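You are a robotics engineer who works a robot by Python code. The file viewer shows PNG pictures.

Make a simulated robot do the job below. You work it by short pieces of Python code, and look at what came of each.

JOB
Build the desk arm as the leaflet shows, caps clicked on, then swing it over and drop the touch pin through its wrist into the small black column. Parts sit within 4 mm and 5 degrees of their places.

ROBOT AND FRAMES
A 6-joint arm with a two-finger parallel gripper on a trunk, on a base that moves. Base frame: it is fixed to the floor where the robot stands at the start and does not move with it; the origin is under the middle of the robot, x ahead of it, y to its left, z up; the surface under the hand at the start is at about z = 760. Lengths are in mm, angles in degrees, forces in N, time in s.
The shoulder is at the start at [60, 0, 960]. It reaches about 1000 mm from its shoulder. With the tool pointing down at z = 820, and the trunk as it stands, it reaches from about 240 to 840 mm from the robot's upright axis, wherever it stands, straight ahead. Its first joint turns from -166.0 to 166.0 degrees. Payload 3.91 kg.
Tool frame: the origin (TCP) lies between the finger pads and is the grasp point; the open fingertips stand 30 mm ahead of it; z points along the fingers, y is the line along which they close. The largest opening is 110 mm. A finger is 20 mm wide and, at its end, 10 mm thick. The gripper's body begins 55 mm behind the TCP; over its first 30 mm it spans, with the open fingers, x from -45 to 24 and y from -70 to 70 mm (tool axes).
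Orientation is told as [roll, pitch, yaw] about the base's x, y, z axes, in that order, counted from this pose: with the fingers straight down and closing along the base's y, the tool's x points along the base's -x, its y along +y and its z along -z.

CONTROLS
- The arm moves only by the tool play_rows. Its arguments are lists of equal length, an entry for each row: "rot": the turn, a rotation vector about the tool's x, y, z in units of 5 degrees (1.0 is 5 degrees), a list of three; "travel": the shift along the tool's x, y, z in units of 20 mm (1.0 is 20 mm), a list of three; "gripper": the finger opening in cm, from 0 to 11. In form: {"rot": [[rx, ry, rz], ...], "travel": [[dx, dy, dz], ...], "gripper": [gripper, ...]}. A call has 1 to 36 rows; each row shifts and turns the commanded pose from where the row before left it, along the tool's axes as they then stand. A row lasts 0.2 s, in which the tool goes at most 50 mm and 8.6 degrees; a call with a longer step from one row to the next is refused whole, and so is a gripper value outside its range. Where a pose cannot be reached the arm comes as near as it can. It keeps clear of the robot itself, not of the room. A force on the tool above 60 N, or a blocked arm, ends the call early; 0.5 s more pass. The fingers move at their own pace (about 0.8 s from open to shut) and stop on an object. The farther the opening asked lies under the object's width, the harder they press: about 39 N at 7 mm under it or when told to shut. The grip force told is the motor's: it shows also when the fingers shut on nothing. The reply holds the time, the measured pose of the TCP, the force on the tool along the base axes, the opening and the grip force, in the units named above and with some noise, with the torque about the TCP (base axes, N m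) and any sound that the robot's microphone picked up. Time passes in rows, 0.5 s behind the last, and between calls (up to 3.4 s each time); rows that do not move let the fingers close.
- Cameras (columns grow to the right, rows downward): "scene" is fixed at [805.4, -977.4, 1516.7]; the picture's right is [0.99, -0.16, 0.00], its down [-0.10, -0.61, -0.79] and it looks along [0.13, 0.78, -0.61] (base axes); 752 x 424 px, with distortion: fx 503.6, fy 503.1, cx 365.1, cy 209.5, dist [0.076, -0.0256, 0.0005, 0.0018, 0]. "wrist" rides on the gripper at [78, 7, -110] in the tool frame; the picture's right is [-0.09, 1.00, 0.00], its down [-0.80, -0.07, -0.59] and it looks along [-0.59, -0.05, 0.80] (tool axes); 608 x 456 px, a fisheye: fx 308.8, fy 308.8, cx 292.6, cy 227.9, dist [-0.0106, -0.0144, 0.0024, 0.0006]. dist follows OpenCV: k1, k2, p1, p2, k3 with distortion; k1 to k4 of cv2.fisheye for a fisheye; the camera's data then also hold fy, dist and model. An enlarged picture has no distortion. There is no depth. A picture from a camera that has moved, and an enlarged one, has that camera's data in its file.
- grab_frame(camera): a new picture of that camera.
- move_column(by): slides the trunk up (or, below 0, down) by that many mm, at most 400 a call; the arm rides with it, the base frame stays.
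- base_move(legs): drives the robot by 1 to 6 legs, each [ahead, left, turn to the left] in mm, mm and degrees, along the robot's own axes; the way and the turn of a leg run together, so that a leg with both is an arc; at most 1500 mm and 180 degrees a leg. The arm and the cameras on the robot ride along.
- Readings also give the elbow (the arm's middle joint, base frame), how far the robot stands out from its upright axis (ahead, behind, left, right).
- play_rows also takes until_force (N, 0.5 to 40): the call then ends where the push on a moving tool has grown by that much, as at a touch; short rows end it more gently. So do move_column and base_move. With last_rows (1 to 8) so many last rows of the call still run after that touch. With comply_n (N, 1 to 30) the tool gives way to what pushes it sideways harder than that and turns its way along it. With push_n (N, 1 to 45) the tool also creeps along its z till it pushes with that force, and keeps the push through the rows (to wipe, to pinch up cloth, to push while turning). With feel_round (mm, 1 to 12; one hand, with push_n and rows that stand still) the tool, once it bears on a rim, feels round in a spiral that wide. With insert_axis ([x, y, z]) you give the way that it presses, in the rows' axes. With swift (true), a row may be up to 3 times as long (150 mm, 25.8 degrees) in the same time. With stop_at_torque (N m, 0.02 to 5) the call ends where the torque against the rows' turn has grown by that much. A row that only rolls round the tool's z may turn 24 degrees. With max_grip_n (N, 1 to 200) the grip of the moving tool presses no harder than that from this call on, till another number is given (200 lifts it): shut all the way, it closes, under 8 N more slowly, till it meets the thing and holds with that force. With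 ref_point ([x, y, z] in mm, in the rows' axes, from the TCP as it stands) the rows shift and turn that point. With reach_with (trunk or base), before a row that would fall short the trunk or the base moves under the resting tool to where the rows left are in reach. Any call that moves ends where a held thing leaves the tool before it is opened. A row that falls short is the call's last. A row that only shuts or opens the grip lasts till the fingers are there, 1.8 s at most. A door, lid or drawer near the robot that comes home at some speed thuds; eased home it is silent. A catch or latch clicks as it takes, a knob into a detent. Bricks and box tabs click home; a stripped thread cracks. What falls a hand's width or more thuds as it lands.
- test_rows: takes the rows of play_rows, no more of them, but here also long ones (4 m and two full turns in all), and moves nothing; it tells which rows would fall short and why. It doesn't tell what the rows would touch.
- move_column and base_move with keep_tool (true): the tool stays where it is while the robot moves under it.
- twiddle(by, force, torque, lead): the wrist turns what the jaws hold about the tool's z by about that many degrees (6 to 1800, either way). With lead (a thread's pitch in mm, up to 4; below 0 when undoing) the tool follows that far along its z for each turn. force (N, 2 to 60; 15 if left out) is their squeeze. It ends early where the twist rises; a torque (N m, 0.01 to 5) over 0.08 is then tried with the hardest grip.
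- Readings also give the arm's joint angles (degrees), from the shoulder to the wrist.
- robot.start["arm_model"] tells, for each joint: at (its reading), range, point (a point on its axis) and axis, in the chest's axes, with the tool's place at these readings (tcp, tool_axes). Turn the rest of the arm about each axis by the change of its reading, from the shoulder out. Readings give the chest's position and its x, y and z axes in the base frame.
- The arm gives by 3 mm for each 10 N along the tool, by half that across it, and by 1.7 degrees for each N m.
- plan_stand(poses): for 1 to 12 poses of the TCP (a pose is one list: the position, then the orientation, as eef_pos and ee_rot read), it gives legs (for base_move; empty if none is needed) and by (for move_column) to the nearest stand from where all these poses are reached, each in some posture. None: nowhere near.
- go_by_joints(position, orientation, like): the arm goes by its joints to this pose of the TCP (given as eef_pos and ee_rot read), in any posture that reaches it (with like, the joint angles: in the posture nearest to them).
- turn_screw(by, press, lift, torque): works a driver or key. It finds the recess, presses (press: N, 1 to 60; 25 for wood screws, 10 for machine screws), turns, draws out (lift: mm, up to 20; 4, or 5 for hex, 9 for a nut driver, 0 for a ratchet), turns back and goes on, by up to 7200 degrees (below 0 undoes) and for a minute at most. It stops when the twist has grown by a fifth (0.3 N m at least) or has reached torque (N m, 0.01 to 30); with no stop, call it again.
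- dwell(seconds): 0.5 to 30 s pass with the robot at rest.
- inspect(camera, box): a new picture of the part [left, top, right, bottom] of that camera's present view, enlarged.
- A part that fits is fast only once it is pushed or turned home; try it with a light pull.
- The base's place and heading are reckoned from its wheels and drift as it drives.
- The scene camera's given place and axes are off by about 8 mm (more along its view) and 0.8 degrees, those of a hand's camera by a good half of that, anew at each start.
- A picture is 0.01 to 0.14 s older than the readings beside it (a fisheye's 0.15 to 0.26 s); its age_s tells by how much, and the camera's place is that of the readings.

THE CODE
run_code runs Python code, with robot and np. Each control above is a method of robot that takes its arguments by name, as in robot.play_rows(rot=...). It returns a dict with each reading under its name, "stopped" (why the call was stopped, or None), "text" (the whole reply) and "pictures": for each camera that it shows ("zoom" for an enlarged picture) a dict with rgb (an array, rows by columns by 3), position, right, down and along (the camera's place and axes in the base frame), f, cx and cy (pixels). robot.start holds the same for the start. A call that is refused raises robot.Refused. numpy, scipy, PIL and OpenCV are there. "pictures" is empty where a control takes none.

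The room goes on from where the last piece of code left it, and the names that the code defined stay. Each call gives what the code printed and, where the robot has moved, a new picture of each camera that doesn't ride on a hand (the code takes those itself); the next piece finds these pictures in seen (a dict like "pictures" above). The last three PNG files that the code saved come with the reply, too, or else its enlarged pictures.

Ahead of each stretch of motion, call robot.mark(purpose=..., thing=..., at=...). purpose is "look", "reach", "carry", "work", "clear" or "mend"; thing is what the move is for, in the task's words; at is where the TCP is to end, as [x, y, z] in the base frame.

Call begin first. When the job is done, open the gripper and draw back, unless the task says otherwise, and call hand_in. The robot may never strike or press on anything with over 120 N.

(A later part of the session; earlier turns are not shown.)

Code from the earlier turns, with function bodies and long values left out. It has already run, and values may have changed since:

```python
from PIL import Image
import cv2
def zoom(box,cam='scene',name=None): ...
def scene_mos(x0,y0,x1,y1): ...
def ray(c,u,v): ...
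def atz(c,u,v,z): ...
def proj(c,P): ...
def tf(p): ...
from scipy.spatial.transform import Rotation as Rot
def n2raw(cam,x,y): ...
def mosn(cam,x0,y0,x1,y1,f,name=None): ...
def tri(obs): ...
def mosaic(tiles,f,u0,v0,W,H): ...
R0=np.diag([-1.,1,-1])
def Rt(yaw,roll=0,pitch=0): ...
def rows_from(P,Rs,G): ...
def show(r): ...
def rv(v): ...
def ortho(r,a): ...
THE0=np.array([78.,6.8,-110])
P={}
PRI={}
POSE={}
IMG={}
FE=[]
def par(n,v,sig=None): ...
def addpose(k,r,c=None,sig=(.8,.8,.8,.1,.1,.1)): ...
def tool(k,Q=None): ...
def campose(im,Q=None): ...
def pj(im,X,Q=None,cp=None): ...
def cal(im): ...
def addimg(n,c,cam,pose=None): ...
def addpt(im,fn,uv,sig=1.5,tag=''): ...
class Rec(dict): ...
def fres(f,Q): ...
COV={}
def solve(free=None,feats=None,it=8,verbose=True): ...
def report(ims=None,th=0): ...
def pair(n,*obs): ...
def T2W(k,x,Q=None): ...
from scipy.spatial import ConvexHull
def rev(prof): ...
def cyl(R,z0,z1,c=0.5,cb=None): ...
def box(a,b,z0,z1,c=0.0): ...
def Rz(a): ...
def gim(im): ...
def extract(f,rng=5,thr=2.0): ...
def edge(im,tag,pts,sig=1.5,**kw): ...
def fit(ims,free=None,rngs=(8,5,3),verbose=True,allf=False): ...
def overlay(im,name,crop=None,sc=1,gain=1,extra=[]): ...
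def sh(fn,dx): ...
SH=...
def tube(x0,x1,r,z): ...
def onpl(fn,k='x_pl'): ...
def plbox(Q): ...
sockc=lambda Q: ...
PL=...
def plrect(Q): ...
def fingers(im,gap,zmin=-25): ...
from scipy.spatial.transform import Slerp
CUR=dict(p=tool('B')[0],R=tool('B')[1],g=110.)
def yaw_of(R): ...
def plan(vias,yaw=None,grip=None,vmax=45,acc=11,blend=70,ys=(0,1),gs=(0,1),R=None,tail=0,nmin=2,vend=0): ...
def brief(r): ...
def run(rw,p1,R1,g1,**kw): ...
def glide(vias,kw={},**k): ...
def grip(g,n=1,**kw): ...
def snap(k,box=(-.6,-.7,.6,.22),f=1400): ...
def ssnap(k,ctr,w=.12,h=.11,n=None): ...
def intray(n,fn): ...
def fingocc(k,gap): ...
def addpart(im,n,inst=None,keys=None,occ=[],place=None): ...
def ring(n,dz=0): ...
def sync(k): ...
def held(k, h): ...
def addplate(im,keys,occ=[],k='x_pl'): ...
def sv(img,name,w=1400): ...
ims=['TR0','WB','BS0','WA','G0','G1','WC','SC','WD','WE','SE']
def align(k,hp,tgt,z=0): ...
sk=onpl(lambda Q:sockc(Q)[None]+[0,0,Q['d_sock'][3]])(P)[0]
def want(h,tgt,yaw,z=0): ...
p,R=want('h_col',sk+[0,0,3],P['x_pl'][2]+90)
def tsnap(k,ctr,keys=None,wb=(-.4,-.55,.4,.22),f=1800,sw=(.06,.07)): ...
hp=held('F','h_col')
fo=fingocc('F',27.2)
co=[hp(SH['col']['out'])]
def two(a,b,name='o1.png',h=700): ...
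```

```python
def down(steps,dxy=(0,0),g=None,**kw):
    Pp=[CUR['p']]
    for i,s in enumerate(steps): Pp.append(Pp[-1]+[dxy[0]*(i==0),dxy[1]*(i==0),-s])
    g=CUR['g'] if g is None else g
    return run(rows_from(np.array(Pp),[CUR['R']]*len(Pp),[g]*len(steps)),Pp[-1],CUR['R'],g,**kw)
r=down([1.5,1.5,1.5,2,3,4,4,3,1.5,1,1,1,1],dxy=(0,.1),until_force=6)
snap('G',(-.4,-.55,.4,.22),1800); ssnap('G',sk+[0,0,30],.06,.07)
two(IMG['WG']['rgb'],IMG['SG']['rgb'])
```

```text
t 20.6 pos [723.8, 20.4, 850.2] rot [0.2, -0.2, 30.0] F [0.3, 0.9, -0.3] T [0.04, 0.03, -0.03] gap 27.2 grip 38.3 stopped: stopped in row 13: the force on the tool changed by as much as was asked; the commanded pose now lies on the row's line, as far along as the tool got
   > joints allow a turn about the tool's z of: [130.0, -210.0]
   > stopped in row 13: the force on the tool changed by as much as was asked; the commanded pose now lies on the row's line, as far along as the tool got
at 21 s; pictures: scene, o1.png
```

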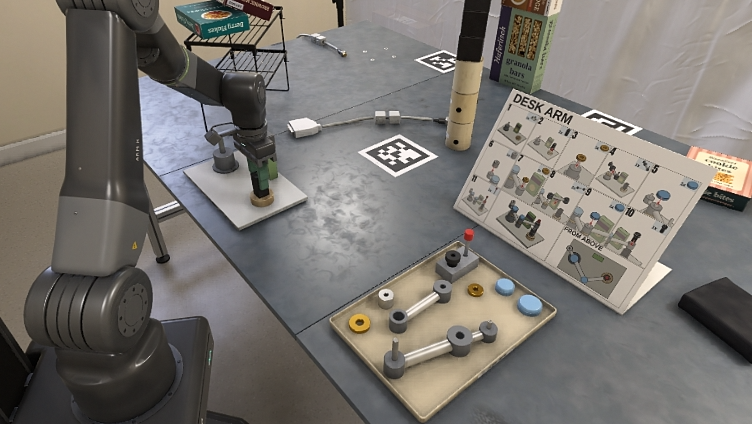

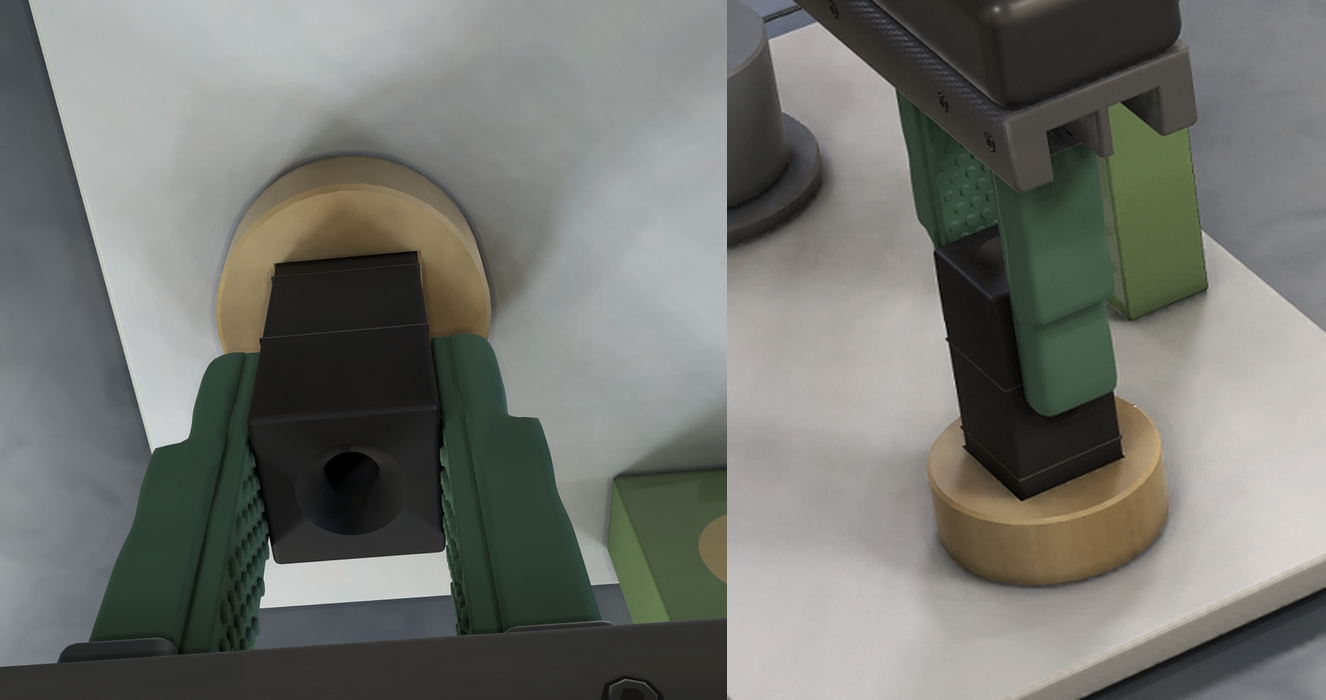

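```python
def foot(xy,yaw,gap,z):
    return [np.array([[x,s*(gap/2+y),0] for x in(-10,10) for y in(0,10)])@Rz(yaw).T+[xy[0],xy[1],z] for s in(-1,1)]
zf=P['zf'][0]; ex=[]
for n,yaw,gap in[('w1',-15,52),('w2',10,44),('wt',10,44),('cb',30,58),('cs',30,50)]: ex+=foot(P['x_'+n],yaw,gap,zf+1)
img=IMG['WB']['rgb'].copy()
def draw(im,ex,img=None,col=(255,0,0)):
    img=IMG[im]['rgb'].copy() if img is None else img
    for X in ex:
        uv=pj(im,X); cv2.polylines(img,[np.round(uv[ConvexHull(uv).vertices]*16).astype(np.int32)],True,col,1,cv2.LINE_AA,4)
    return img
two(draw('WB',ex)[100:1350,450:1400],draw('TR1',ex)[100:800,30:1450],h=650)
```

```text
at 21 s; pictures: o1.png
```

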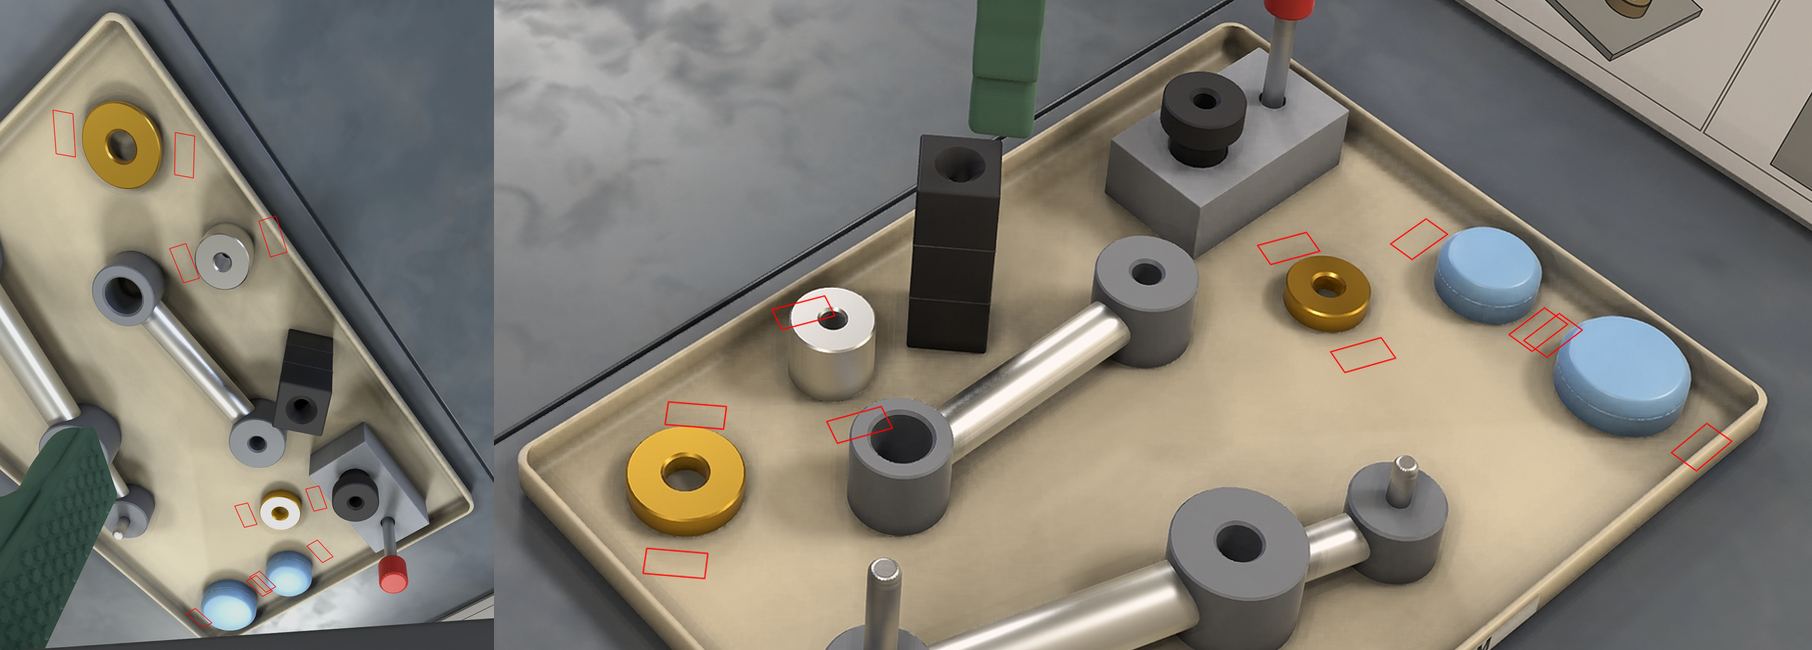

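```python
CUR['p']=np.array([722.68,21.76,850.2])
robot.mark(purpose='clear',thing='small black column',at=CUR['p'].tolist())
grip(52)
x,y=P['x_w1']; zf=P['zf'][0]
robot.mark(purpose='reach',thing='large brass washer',at=[x,y,zf+31.5])
r=glide([[*CUR['p'][:2],925],[x,y,890],[x,y,zf+52]],yaw=-15,blend=[(35,70),(80,45)],ys=(.2,.85),tail=1)
def look(k,ctr,wb=(-.6,-.7,.6,.22),f=1400,sw=(.07,.08)):
    snap(k,wb,f); ssnap(k,ctr,*sw)
    p,R=POSE[k]; POSE[k]=((2*p+CUR['p'])/3,Rot.from_matrix([R,R,CUR['R']]).mean().as_matrix()); PRI['T'+k]=(np.zeros(6),np.array([1,1,1,.12,.12,.15]))
look('H',[x,y,790])
fo=fingocc('H',52)
addpart('WH','w1',occ=fo); addpart('SH','w1',occ=fo); addpart('WH','fa',keys=['out2','hole2'],occ=fo); addpart('WH','wt',keys=['hole'],occ=fo)
fit(['WH','SH'],free=['TH'],rngs=(14,8,4,3)); report(['WH','SH']); print(tool('H')[0],yaw_of(tool('H')[1]))
two(overlay('WH',None),overlay('SH',None,sc=2))
```

```text
t 21.4 pos [723.6, 19.9, 850.1] rot [0.1, -0.2, 30.0] F [0.5, 0.3, 0.1] T [-0.05, -0.02, -0.03] gap 52.6 grip 0.1 stopped: None
   > mean force: [0.14, 0.06, 0.1]
   > joints allow a turn about the tool's z of: [130.0, -210.0]
   cmd [722.68  21.76 850.2 ] rows 1
t 25.2 pos [899.5, -384.8, 815.1] rot [-0.1, 0.1, -15.0] F [0.1, -0.1, 0.2] T [0.01, -0.02, 0.02] gap 52.6 grip 0.0 stopped: None
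   > joints allow a turn about the tool's z of: [140.0, -200.0]
   cmd [ 898.16 -382.95  814.48] rows 19
TH [-0.65 -0.41  2.41 -0.04 -0.16  0.08] +- [0.09 0.1  0.19 0.11 0.09 0.04]
WH w1.out 87 mean 0.47 rms 1.26
WH w1.hole 79 mean -0.15 rms 0.42
SH w1.out 34 mean 0.15 rms 0.99
WH fa.out2 44 mean -0.43 rms 0.96
[ 898.71 -384.68  817.13] -14.862601030451822
at 25 s; pictures: scene, o1.png
```

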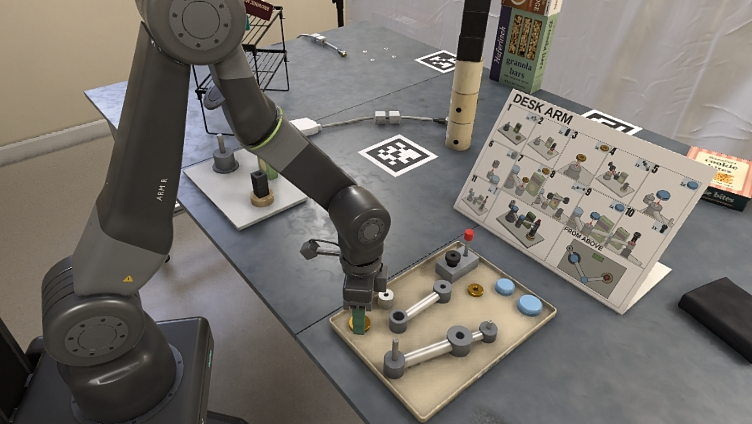

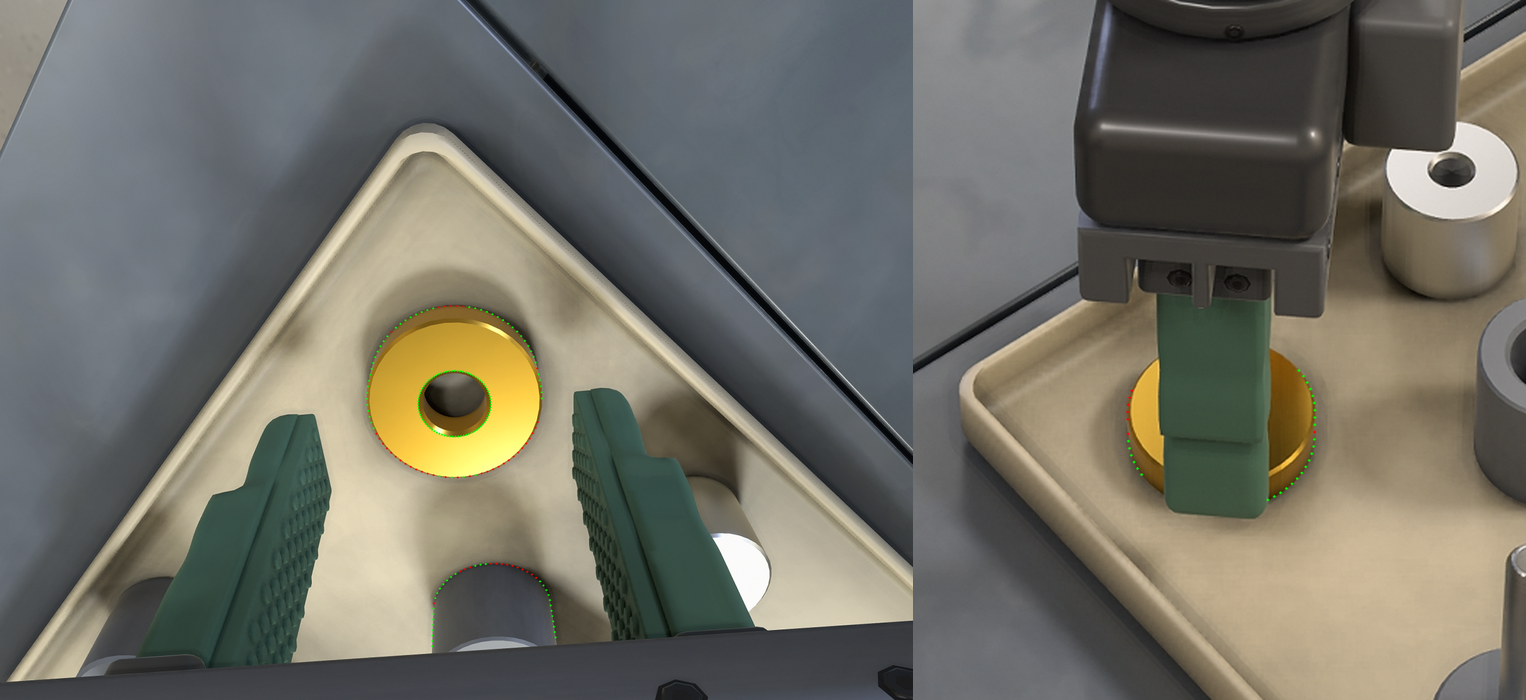

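```python
par('chw',[.9,.9],[.4,.4]); par('chs',[.6,.3],[.3,.3])
def ringw(n): return dict(out=lambda Q:cyl(Q[n][0],0,Q[n][1],Q['chw'][0],Q['chw'][1]),hole=lambda Q:rev([(Q[n][2],Q[n][1])]))
SH['w1']=ringw('d_w1');SH['w2']=ringw('d_w2');SH['wt']=ringw('d_wt')
PL['sock']=lambda Q:cyl(Q['d_sock'][2],0,Q['d_sock'][3],Q['chs'][0],Q['chs'][1])+sockc(Q)
for f in FE:
    if 'pts' in f:
        n,k=f['tag'].split('.')
        if n in('w1','w2','wt'): f['pts']=intray(n,SH[n][k])
        if f['tag']=='pl.sock': f['pts']=onpl(PL['sock'])
ims=['TR0','WB','BS0','WA','G0','G1','WC','SC','WD','WE','SE','WF','SF','WH','SH']
def pr(*ks):
    for k in ks: print(k,P[k],'+-',COV.get(k))
fit(ims,rngs=(3,3,3),verbose=False); pr('S','H','zf','zp','chw','chs','d_w1','x_w1','x_pl','d_sock','d_ped','TB','TC','TD','TE','TF','TH','h_col'); report(['WH','SH','SF'])
print(tool('H')[0])
overlay('WH','o1.png',crop=(620,500,1060,940),sc=2)
```

```text
S [ 4.23 -2.89 -9.62 -0.17 -0.1  -0.02] +- [1.12 1.52 1.26 0.04 0.03 0.07]
H [ 1.07  1.86 -0.94 -0.24  0.29  0.21] +- [0.17 0.2  0.11 0.05 0.05 0.06]
zf [761.58] +- [0.71]
zp [770.6] +- [0.68]
chw [0.92 0.54] +- [0.1  0.15]
chs [0.83 0.33] +- [0.12 0.18]
d_w1 [19.89  9.15  8.28] +- [0.06 0.17 0.03]
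x_w1 [ 898.3 -383. ] +- [0.43 0.47]
x_pl [628.91 186.01 -60.14] +- [0.78 0.99 0.08]
d_sock [189.62   0.    27.8   19.96  28.52  -0.11] +- [  0.34 316.23   0.06   0.16   0.09   0.17]
d_ped [25.87 45.11 33.68  7.15  6.94 95.99] +- [0.07 0.22 0.08 0.16 0.05 0.32]
TB [-0.25 -0.17 -0.47 -0.01 -0.05 -0.01] +- [0.41 0.45 0.46 0.06 0.06 0.05]
TC [ 0.54  0.42 -0.93 -0.03 -0.01  0.03] +- [0.43 0.42 0.41 0.05 0.05 0.05]
TD [-0.43  0.42  0.65  0.01  0.01 -0.01] +- [0.42 0.42 0.44 0.05 0.06 0.05]
TE [ 0.45 -0.3   0.44  0.06 -0.03 -0.  ] +- [0.63 0.74 0.55 0.08 0.09 0.06]
TF [ 0.45 -0.07 -1.21 -0.23  0.35  0.03] +- [0.65 0.78 0.57 0.17 0.14 0.13]
TH [-0.68 -0.4   2.11 -0.02 -0.1   0.05] +- [0.44 0.45 0.51 0.11 0.1  0.08]
h_col [  0.7   -0.33 -79.61  -0.15   0.14   0.  ] +- [0.2  0.08 0.4  0.07 0.07 0.21]
SF hcol.out 42 mean 0.37 rms 0.90
SF pl.sock 65 mean -0.70 rms 1.20
SF pl.sq 14 mean -0.20 rms 0.22
WH w1.out 89 mean 0.22 rms 1.03
WH w1.hole 80 mean -0.04 rms 0.19
SH w1.out 34 mean 0.09 rms 1.07
WH fa.out2 44 mean -0.16 rms 0.79
[ 898.69 -384.67  816.83]
at 25 s; pictures: o1.png
```

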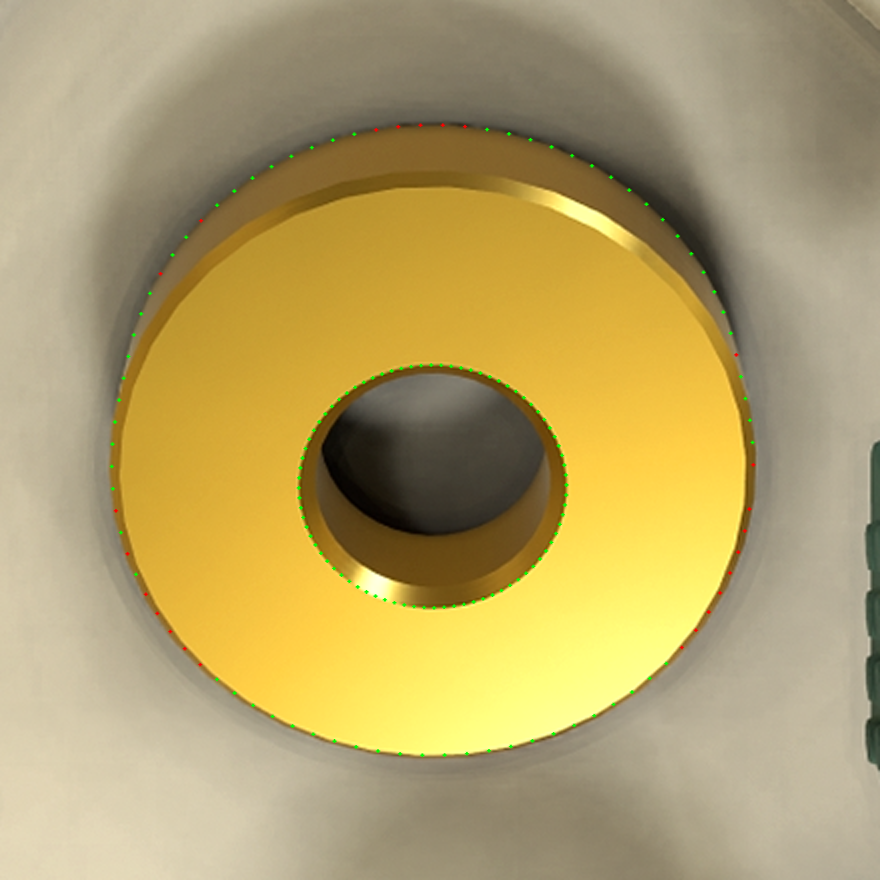

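```python
sync('H'); x,y=P['x_w1']; zf=P['zf'][0]
r=glide([[x,y,zf+31.8]],R=Rt(-15),vmax=5,acc=4,kw=dict(until_force=5))
r=grip(31,2)
assert 35<r['finger_gap']<42
pd=np.array([*P['x_pl'][:2],P['zp'][0]+P['d_ped'][5]]); print(pd)
robot.mark(purpose='carry',thing='large brass washer',at=[pd[0],pd[1],848])
r=glide([[x,y,930],[pd[0],pd[1],945],[pd[0],pd[1],pd[2]+32+12]],yaw=9,blend=[(110,110),(80,30)],ys=(.2,.85),tail=1)
look('I',pd+[0,0,0],wb=(-.75,-.75,.6,.22))
par('h_w1',[0,0,-31.8,0,0,0],[2,.5,2,1,1,.01])
hp=held('I','h_w1'); fo=fingocc('I',r['finger_gap']); co=[hp(SH['w1']['out'])]
for im in('WI','SI'):
    addpart(im,'w1','hw1',occ=fo,place=hp); addplate(im,['rect' if im[0]=='W' else 'plate','ped','flange','pin'],fo+co)
two(overlay('WI',None),overlay('SI',None,sc=2))
```

```text
t 27.3 pos [898.8, -380.8, 793.9] rot [0.0, -0.3, -14.9] F [1.1, -1.0, 1.9] T [0.01, -0.03, -0.04] gap 52.6 grip 0.0 stopped: stopped in row 7: the force on the tool changed by as much as was asked; the commanded pose now lies on the row's line, as far along as the tool got
   > joints allow a turn about the tool's z of: [140.0, -200.0]
   > stopped in row 7: the force on the tool changed by as much as was asked; the commanded pose now lies on the row's line, as far along as the tool got
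t 28.5 pos [898.5, -380.9, 794.2] rot [0.0, -0.2, -14.9] F [1.0, 0.1, 1.2] T [-0.01, -0.04, 0.02] gap 38.4 grip 38.2 stopped: None
   > mean force: [0.35, 0.25, 2.4]
   > joints allow a turn about the tool's z of: [140.0, -200.0]
   cmd [ 898.8 -380.8  793.9] rows 2
[628.91 186.01 866.59]
t 33.1 pos [629.4, 185.8, 909.6] rot [0.0, -0.1, 9.0] F [-0.9, -1.3, -0.9] T [0.03, -0.02, 0.04] gap 38.1 grip 38.8 stopped: None
   > joints allow a turn about the tool's z of: [90.0, -240.0]
   cmd [628.91 186.01 910.59] rows 23
at 33 s; pictures: scene, o1.png
```

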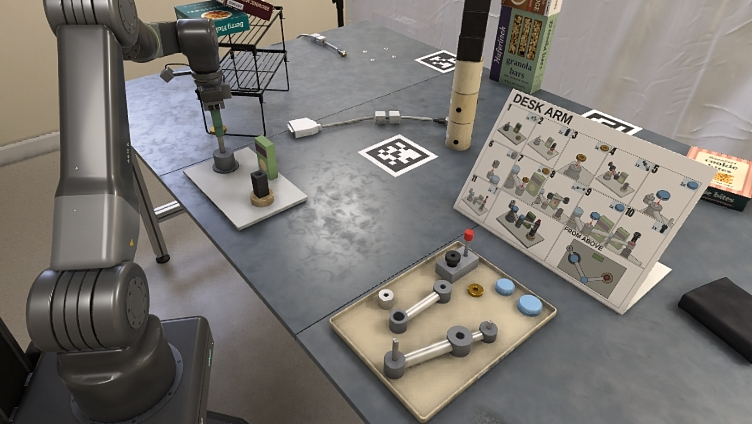

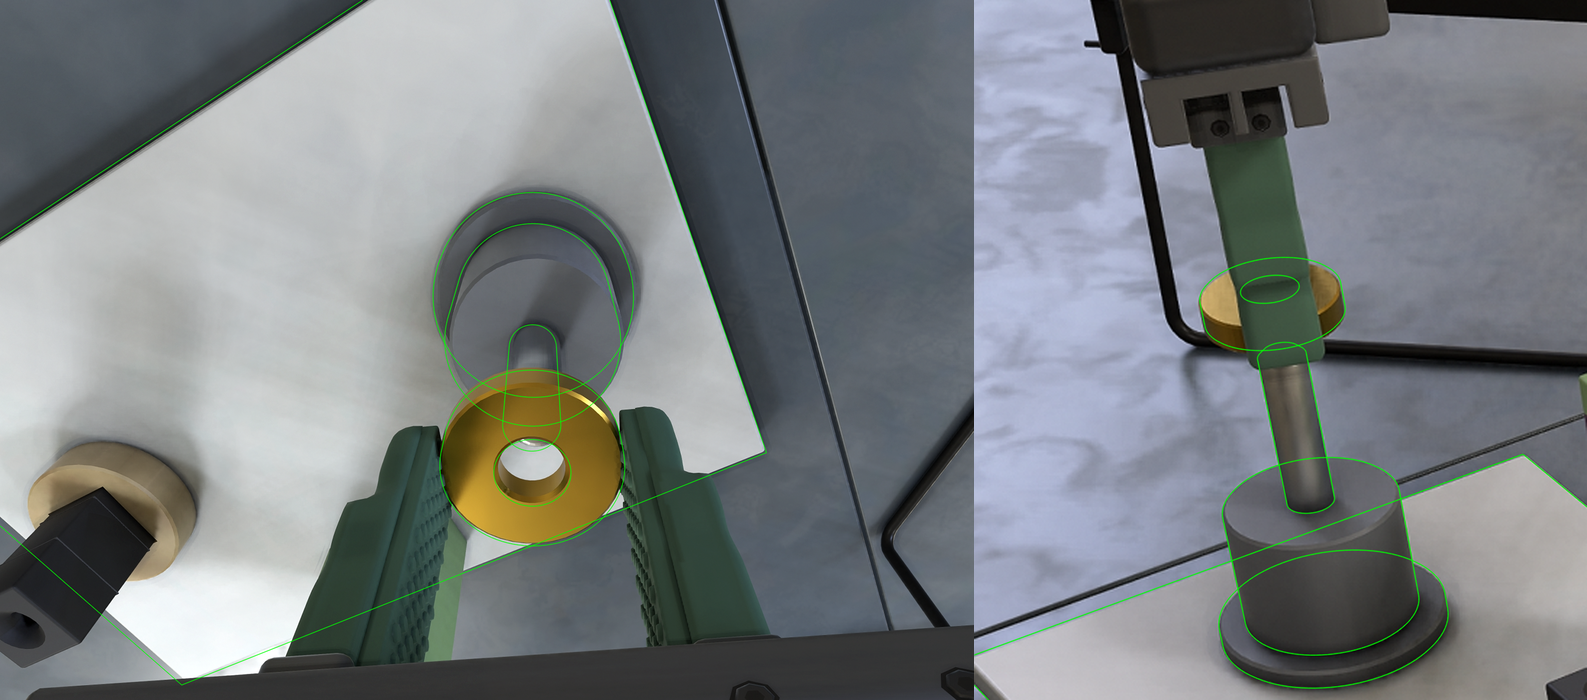

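```python
par('x_colp',[0,0,0],[.3,.3,.5])
def colp(fn,k='x_pl'): return onpl(lambda Q:fn(Q)@Rz(Q['x_colp'][2]).T+sockc(Q)+[Q['x_colp'][0],Q['x_colp'][1],0],k)
def addcol(im,occ,k='x_pl'):
    edge(im,'colp.hole',colp(SH['col']['hole'],k),occ=occ)
    edge(im,'colp.out',colp(SH['col']['out'],k),occ=occ,sel=lambda X,p:X[:,2]>P['zp'][0]+28)
    edge(im,'pl.sock',onpl(PL['sock'],k),occ=occ+[colp(SH['col']['out'],k)])
addcol('WI',fo)
[f for f in FE if f['im']=='WI' and f['tag']=='pl.rect'][0]['occ']+=[colp(SH['col']['out'])]
fit(['WI','SI'],free=['TI','h_w1'],rngs=(10,6,4,3))
ims+=['WI','SI']; fit(ims,rngs=(3,3),verbose=False); pr('S','H','zf','zp','x_pl','d_ped','d_sock','TI','h_w1','x_colp'); report(['WI','SI'])
pd=np.array([*P['x_pl'][:2],P['zp'][0]+P['d_ped'][5]]); dl=align('I',hp,pd)
two(overlay('WI',None,crop=(700,300,1400,1100)),overlay('SI',None,sc=2))
```

```text
TI [-0.2  -1.04  1.89 -0.06 -0.1   0.01] +- [0.11 0.09 0.12 0.04 0.05 0.02]
h_w1 [ -0.06  -0.19 -32.99  -0.25  -0.27  -0.  ] +- [0.11 0.06 0.17 0.38 0.27 0.01]
S [ 4.06 -3.14 -9.52 -0.17 -0.09 -0.05] +- [1.04 1.3  1.11 0.04 0.03 0.06]
H [ 1.09  1.96 -0.92 -0.21  0.28  0.24] +- [0.16 0.18 0.11 0.04 0.05 0.06]
zf [761.39] +- [0.64]
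zp [770.1] +- [0.55]
x_pl [628.98 186.59 -60.15] +- [0.6  0.7  0.07]
d_ped [25.84 45.23 33.7   7.12  6.95 96.08] +- [0.05 0.17 0.06 0.12 0.04 0.3 ]
d_sock [189.68   0.    27.83  20.04  28.53  -0.11] +- [  0.27 316.23   0.05   0.14   0.08   0.18]
TI [-0.22 -0.48  1.41 -0.06 -0.12  0.01] +- [0.64 0.69 0.46 0.06 0.07 0.06]
h_w1 [  0.1   -0.2  -33.23  -0.26  -0.29   0.  ] +- [0.19 0.07 0.32 0.38 0.3  0.01]
x_colp [ 0.04 -0.07  0.36] +- [0.19 0.11 0.32]
WI hw1.out 60 mean -0.29 rms 0.75
WI hw1.hole 83 mean -0.01 rms 0.14
WI pl.rect 32 mean 0.22 rms 0.47
WI pl.ped 66 mean 0.22 rms 0.84
WI pl.flange 55 mean -0.14 rms 0.93
WI pl.pin 8 mean 0.07 rms 1.15
SI hw1.out 28 mean -0.00 rms 0.94
SI pl.plate 14 mean 0.47 rms 0.67
SI pl.ped 78 mean -0.20 rms 0.86
SI pl.flange 54 mean -0.62 rms 1.28
SI pl.pin 35 mean 0.04 rms 0.09
WI colp.hole 37 mean 0.27 rms 0.64
WI colp.out 34 mean 0.29 rms 0.43
WI pl.sock 69 mean -0.12 rms 1.01
tcp [628.99 185.81 910.98] yaw 9.00 tool tilt [-0.22 -0.  ] 
part [629.24 185.63 877.75] lean deg [-0.54  0.21] heading 9.00 
target [628.98 186.59 866.18] delta [ -0.26   0.96 -11.57]
at 33 s; pictures: o1.png
```

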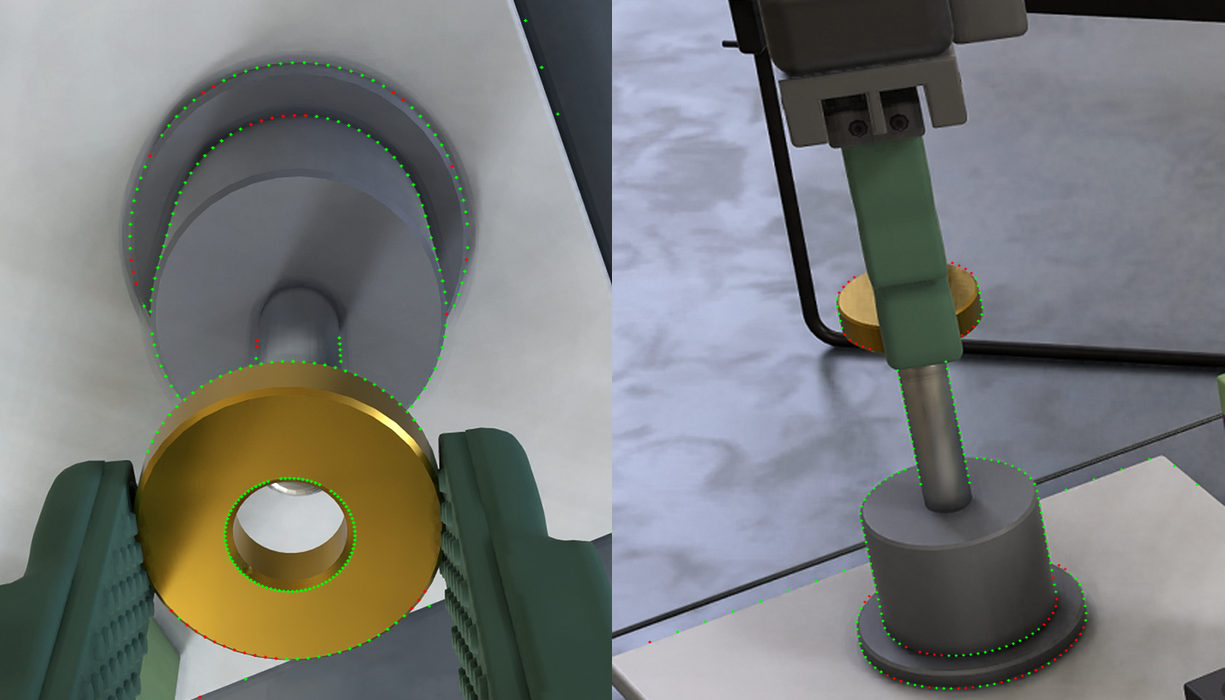

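```python
def fbox(k,gap,z1=30): return [T2W(k,[[x,s*(gap/2+y),z] for x in(-10,10) for y in(0,10) for z in(z1,15)]) for s in(-1,1)]
def cr(im,ex,box,sc=4):
    return overlay_plain(im,ex,box,sc)
def overlay_plain(im,ex,box,sc):
    x0,y0,x1,y1=box; img=cv2.resize(IMG[im]['rgb'][y0:y1,x0:x1],None,fx=sc,fy=sc,interpolation=cv2.INTER_CUBIC)
    for X in ex:
        uv=(pj(im,X)-[x0,y0]+.5)*sc-.5; cv2.polylines(img,[np.round(uv[ConvexHull(uv).vertices]*16).astype(np.int32)],True,(255,255,0),1,cv2.LINE_AA,4)
    return img
two(cr('G1',fbox('B',110),(200,530,340,670)),cr('SH',fbox('H',52.6),(130,260,290,400)),'o1.png',560)
two(cr('SI',fbox('I',38.1),(140,160,280,280)),cr('WH',fbox('H',52.6),(1000,680,1250,930)),'o2.png',560)
```

```text
at 33 s; pictures: o1.png, o2.png
```

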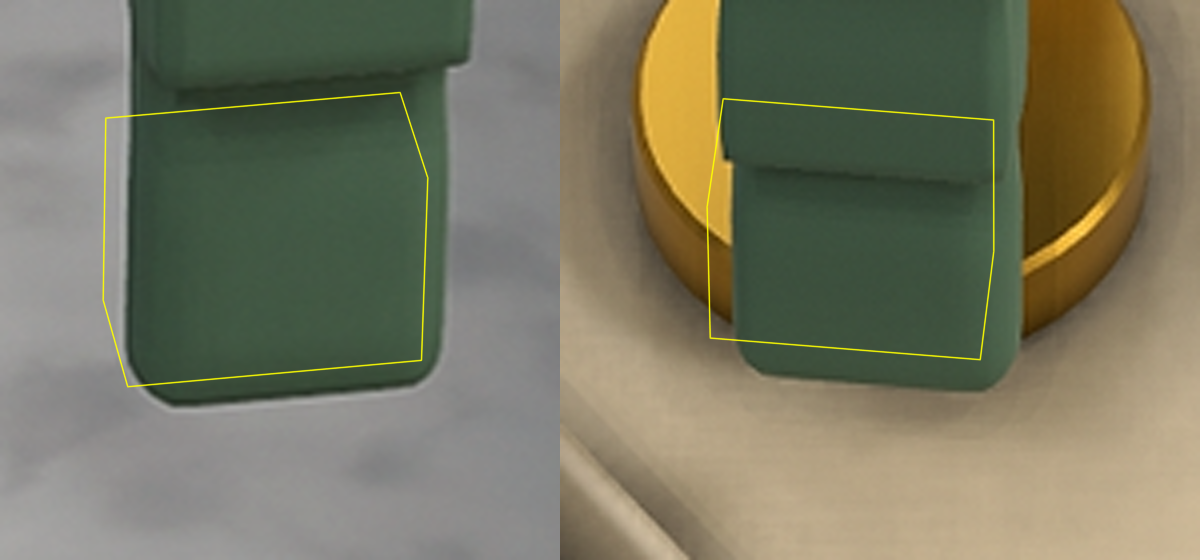

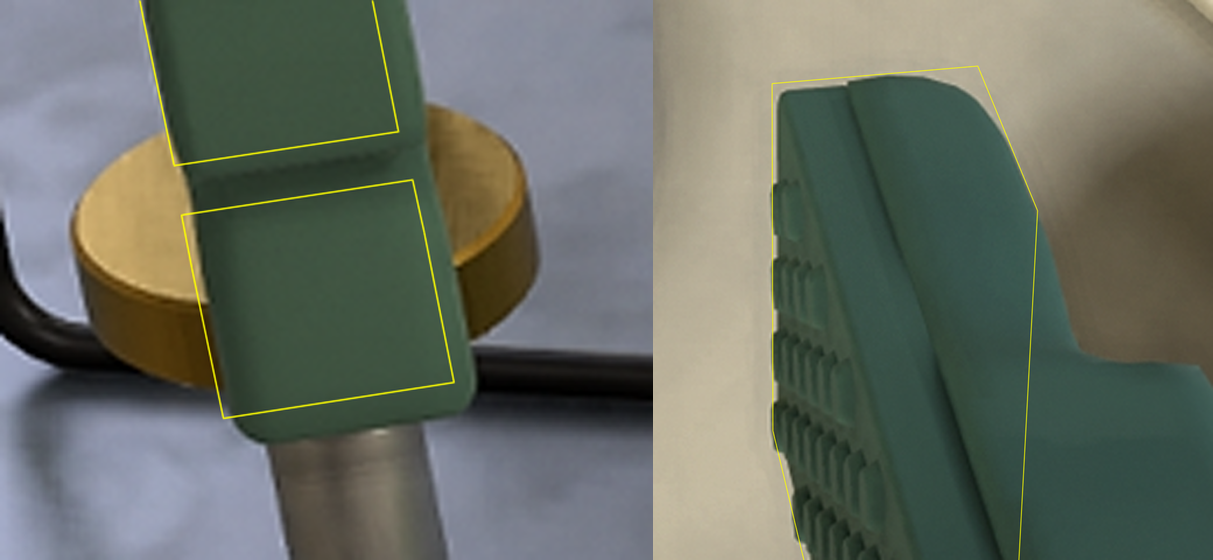

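```python
FE[:]=[f for f in FE if f['tag']!='finger']
par('fy',[1.,29.7],[.5,.4]); par('fx2',[10.3],[.5])
def fingers(im,gap,zmin=-12):
    k=IMG[im]['pose']
    for s in(-1,1):
        edge(im,'fing.far%d'%s,lambda Q,s=s:T2W(k,[[-Q['fx'][0],s*(gap/2+Q['fy'][0]),27],[-Q['fx'][0],s*(gap/2+Q['fy'][0]),zmin]],Q),line=True,sig=3)
        edge(im,'fing.tip%d'%s,lambda Q,s=s:T2W(k,[[-8,s*(gap/2+Q['fy'][0]),Q['fy'][1]],[8,s*(gap/2+Q['fy'][0]),Q['fy'][1]]],Q),line=True,sig=3)
def sfinger(im,gap,s=-1):
    k=IMG[im]['pose']
    for sx in(-1,1): edge(im,'sf.side%d'%sx,lambda Q,sx=sx:T2W(k,[[sx*Q['fx2'][0],s*(gap/2+6),17],[sx*Q['fx2'][0],s*(gap/2+6),28]],Q),line=True,sig=2)
    edge(im,'sf.tip',lambda Q:T2W(k,[[-6,s*(gap/2+8.7),29.7],[6,s*(gap/2+8.7),29.7]],Q),line=True,sig=3)
# shift the mounting along the line of sight, keeping the cameras' world poses
dH=np.array([78,7,-140])/160*2.9
P['H'][:3]-=dH*-1*-1 if False else -dH*-1*-1*-1*-1*0
P['H'][:3]+=-dH*-1*-1*-1 if False else dH*0
old={k:T2W(k,THE0+P['H'][:3]) for k in POSE}
P['H'][:3]+=dH
for k in POSE: P['T'+k][:3]+=old[k]-T2W(k,THE0+P['H'][:3])
for h in('h_col','h_w1'): P[h][:3]+=R0@dH
PRI['h_col'][0][2]=-77; PRI['h_w1'][0][2]=-30.3
fingers('WA',109.9);fingers('WB',109.9)
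for im,g in(('G1',109.9),('SC',51.9),('SH',52.6),('SI',38.1)): sfinger(im,g)
fit(ims,rngs=(4,3,3),verbose=False); pr('S','H','fx','fy','fx2','zf','zp','x_pl','d_ped','d_sock','d_w1','d_col','Lu','Lf',*['T'+k for k in POSE],'h_w1','h_col')
for f in FE:
    if f['tag'][:2] in('sf','fi'): r_=fres(f,P)*f['sig']; print(f['im'],f['tag'],len(r_),r_.mean().round(2))
pd=np.array([*P['x_pl'][:2],P['zp'][0]+P['d_ped'][5]]); dl=align('I',hp,pd)
```

```text
S [ 2.2  -3.89 -4.75 -0.2  -0.1  -0.07] +- [1.07 1.26 1.3  0.04 0.03 0.06]
H [ 2.74  2.22 -4.5  -0.2   0.25  0.25] +- [0.23 0.2  0.39 0.04 0.05 0.06]
fx [9.97] +- [0.22]
fy [ 1.29 29.67] +- [0.16 0.33]
fx2 [10.84] +- [0.08]
zf [764.3] +- [0.53]
zp [773.61] +- [0.57]
x_pl [627.4  186.81 -60.17] +- [0.66 0.71 0.07]
d_ped [25.88 45.23 33.77  7.1   6.96 95.96] +- [0.05 0.17 0.07 0.13 0.04 0.32]
d_sock [189.96   0.    27.86  20.17  28.58  -0.1 ] +- [  0.29 316.23   0.05   0.14   0.08   0.17]
d_w1 [19.93  9.21  8.3 ] +- [0.05 0.15 0.02]
d_col [27.88 78.1   8.59] +- [0.05 0.16 0.02]
Lu [125.33  60.23] +- [0.23 0.15]
Lf [115.37] +- [0.21]
TA [ 6.34 -6.17 -0.62 -0.01  0.07 -0.34] +- [0.82 0.79 0.55 0.06 0.07 0.06]
TB [-0.13  0.05 -0.38  0.02 -0.01 -0.01] +- [0.39 0.43 0.42 0.05 0.05 0.05]
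TC [ 0.71  0.09 -1.24 -0.    0.01  0.02] +- [0.42 0.42 0.41 0.05 0.05 0.05]
TD [-0.26  0.1   0.21  0.03  0.03 -0.01] +- [0.41 0.42 0.44 0.05 0.05 0.05]
TE [ 0.26  0.73  0.4   0.04 -0.04  0.01] +- [0.5  0.56 0.48 0.08 0.09 0.06]
TF [ 0.26  0.9  -1.22 -0.23  0.35  0.04] +- [0.52 0.61 0.5  0.17 0.14 0.14]
TG [ 1.29  0.61 -2.53  0.    0.    0.  ] +- None
TH [-0.72 -0.81  1.54 -0.02 -0.06  0.06] +- [0.43 0.45 0.5  0.11 0.1  0.08]
TI [-0.39 -0.21  1.63 -0.05 -0.11 -0.01] +- [0.64 0.7  0.47 0.06 0.07 0.06]
h_w1 [ -1.27  -0.01 -29.99  -0.29  -0.5    0.  ] +- [0.15 0.07 0.37 0.38 0.3  0.01]
h_col [ -0.64  -0.16 -76.42  -0.18   0.11  -0.03] +- [0.14 0.08 0.31 0.07 0.07 0.21]
WA fing.far-1 55 0.02
WA fing.tip-1 27 0.04
WA fing.far1 54 0.11
WA fing.tip1 28 -0.02
WB fing.far-1 45 -0.05
WB fing.tip-1 22 -0.08
WB fing.far1 44 -0.18
WB fing.tip1 23 -0.01
G1 sf.side-1 12 -0.13
G1 sf.side1 12 0.06
G1 sf.tip 12 -0.13
SC sf.side-1 12 0.88
SC sf.side1 12 0.45
SC sf.tip 12 0.07
SH sf.side-1 12 -1.24
SH sf.side1 12 -1.49
code31:26: RuntimeWarning: Mean of empty slice.
  if f['tag'][:2] in('sf','fi'): r_=fres(f,P)*f['sig']; print(f['im'],f['tag'],len(r_),r_.mean().round(2))
numpy/_core/_methods.py:144: RuntimeWarning: invalid value encountered in scalar divide
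  ret = ret.dtype.type(ret / rcount)
SH sf.tip 0 nan
SI sf.side-1 12 0.24
SI sf.side1 12 -0.17
SI sf.tip 12 -2.13
tcp [628.82 186.07 911.19] yaw 8.99 tool tilt [-0.21 -0.  ] 
part [627.68 185.86 881.2 ] lean deg [-0.75  0.2 ] heading 8.99 
target [627.4  186.81 869.57] delta [ -0.28   0.95 -11.62]
at 33 s; pictures: none, as the robot has not moved
```

```python
def lower(p,R,dist,first=(3,3,3),entry=(1.5,1.5,1.5),slow=4.,over=2.5,F=7,vm=5,**kw):
    """go from CUR to xy of p / rotation R within the first rows, then straight down to z=p[2]-over"""
    z0=CUR['p'][2]; steps=list(first)+list(entry); mid=dist-sum(steps)-slow
    if mid>0: n=int(np.ceil(mid/vm)); steps+=[mid/n]*n
    rest=dist+over-sum(steps); n=max(1,int(np.ceil(rest/1.3))); steps+=[rest/n]*n
    u=np.clip(np.arange(len(steps)+1)/max(1,len(first)),0,1)
    Pp=np.c_[CUR['p'][:2]+u[:,None]*(np.array(p[:2])-CUR['p'][:2]),z0-np.r_[0,np.cumsum(steps)]]
    Rs=Slerp([0,1],Rot.from_matrix([CUR['R'],R]))(u).as_matrix()
    r=run(rows_from(Pp,Rs,[CUR['g']]*len(steps)),Pp[-1],R,CUR['g'],until_force=F,**kw)
    if r['stopped']: CUR['p'][:2]=p[:2]
    print('   rows',len(steps),'expected z',z0-dist)
    return r
sync('I'); seat=np.array([*P['x_pl'][:2],P['zp'][0]+P['d_ped'][1]])
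p,R=want('h_w1',seat,9); print(p)
r=lower(p,R,CUR['p'][2]-p[2])
snap('J',(-.4,-.55,.4,.22),1800); ssnap('J',seat+[0,0,20],.06,.07)
two(IMG['WJ']['rgb'],IMG['SJ']['rgb'])
```

```text
[628.65 187.02 848.84]
t 37.8 pos [628.3, 186.8, 849.1] rot [0.0, -0.2, 9.0] F [1.5, 0.9, -1.0] T [0.01, -0.01, 0.03] gap 38.1 grip 38.5 stopped: stopped in row 20: the force on the tool changed by as much as was asked; the commanded pose now lies on the row's line, as far along as the tool got
   > joints allow a turn about the tool's z of: [90.0, -240.0]
   > stopped in row 20: the force on the tool changed by as much as was asked; the commanded pose now lies on the row's line, as far along as the tool got
   rows 20 expected z 848.8384069109765
at 38 s; pictures: scene, o1.png
```

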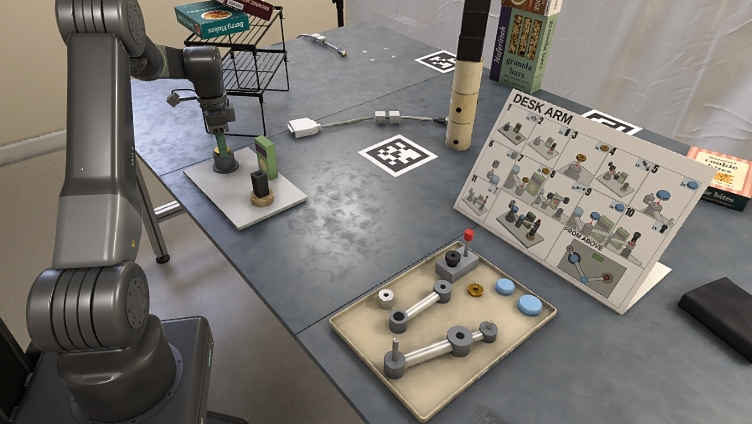

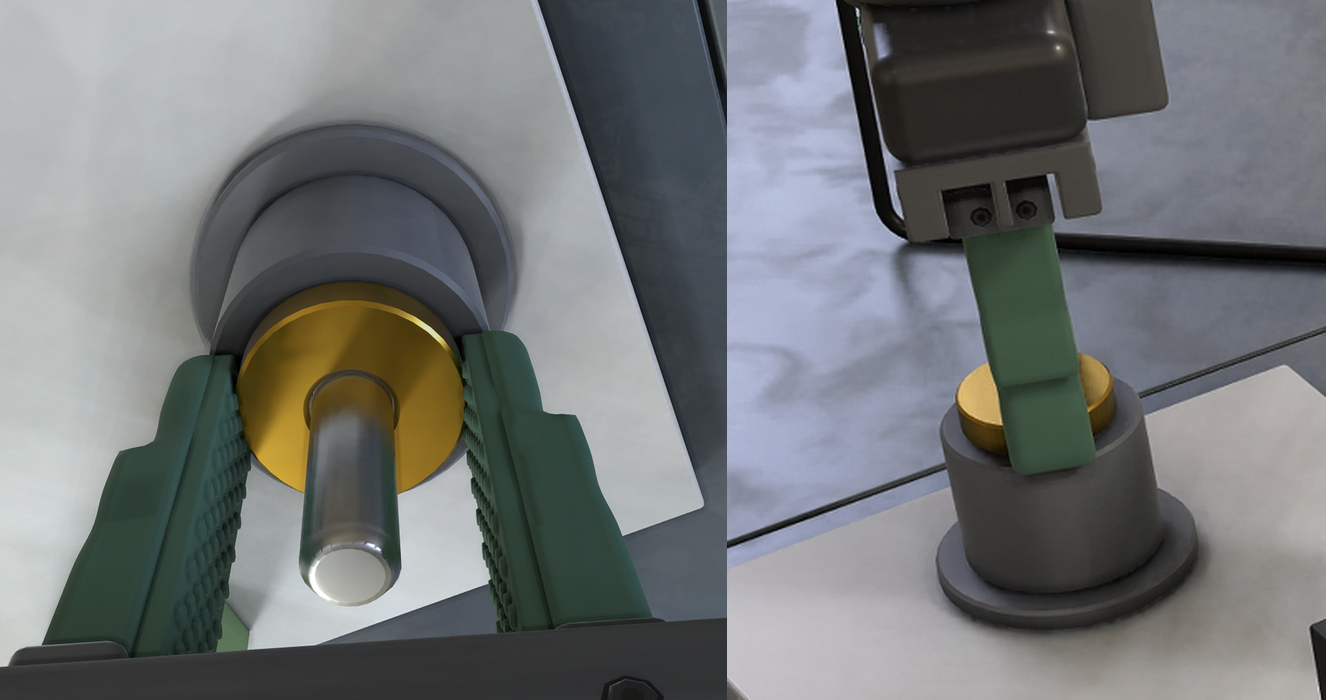

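```python
robot.mark(purpose='clear',thing='large brass washer',at=CUR['p'].tolist())
grip(60)
x,y,a=P['x_ua']; zf=P['zf'][0]; print(x,y,a)
robot.mark(purpose='reach',thing='upper arm',at=[x,y,zf+36])
r=glide([[*CUR['p'][:2],945],[x,y,915],[x,y,zf+76]],yaw=a-180,blend=[(45,80),(100,55)],ys=(.2,.85),tail=1)
look('K',[x-30,y,800],wb=(-.6,-1.2,.6,.22),f=1200,sw=(.13,.08))
fo=fingocc('K',60)
addpart('WK','ua',occ=fo); addpart('SK','ua',occ=fo); sfinger('SK',r['finger_gap'])
for f in FE:
    if f['im'] in('WK','SK') and 'pin' in f['tag']: f['sel']=lambda X,p:X[:,2]>P['zf'][0]+36
    if f['im']=='SK' and f['tag'][:2]=='sf': f['pts0']=f.pop('pts'); f['obs']=None
fit(['WK','SK'],free=['TK'],rngs=(12,8,4,3)); report(['WK','SK']); print(tool('K')[0],yaw_of(tool('K')[1]))
two(overlay('WK',None),overlay('SK',None,sc=2))
```

```text
t 38.6 pos [627.6, 184.3, 847.6] rot [0.0, -0.2, 9.0] F [0.3, -0.3, 0.1] T [0.01, 0.0, -0.04] gap 60.1 grip 0.1 stopped: None
   > mean force: [0.3, 0.55, -0.42]
   > joints allow a turn about the tool's z of: [90.0, -240.0]
   cmd [628.65 187.02 849.1 ] rows 1
1061.647463519207 -456.73905047809296 193.40803180831085
t 44.4 pos [1061.6, -457.1, 839.6] rot [0.1, 0.1, 13.4] F [0.6, -0.3, 0.0] T [0.02, 0.0, 0.02] gap 60.1 grip 0.0 stopped: None
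   > joints allow a turn about the tool's z of: [180.0, -160.0]
   cmd [1061.65 -456.74  840.3 ] rows 26
TK [ 1.06 -0.46 -0.64  0.02  0.08 -0.13] +- [0.08 0.08 0.11 0.08 0.07 0.02]
WK ua.out 65 mean 0.32 rms 0.94
WK ua.hole 58 mean -0.17 rms 0.20
WK ua.eout 13 mean -0.32 rms 0.76
WK ua.tout 64 mean -0.49 rms 0.70
WK ua.tpin 6 mean -0.18 rms 0.20
SK ua.out 51 mean 0.06 rms 1.59
SK ua.hole 28 mean 0.17 rms 0.93
SK ua.eout 44 mean 0.70 rms 1.32
SK ua.epin 47 mean 0.28 rms 1.37
SK ua.tout 23 mean -1.42 rms 1.64
[1062.21 -457.89  839.1 ] 13.284296401063719
at 44 s; pictures: scene, o1.png
```

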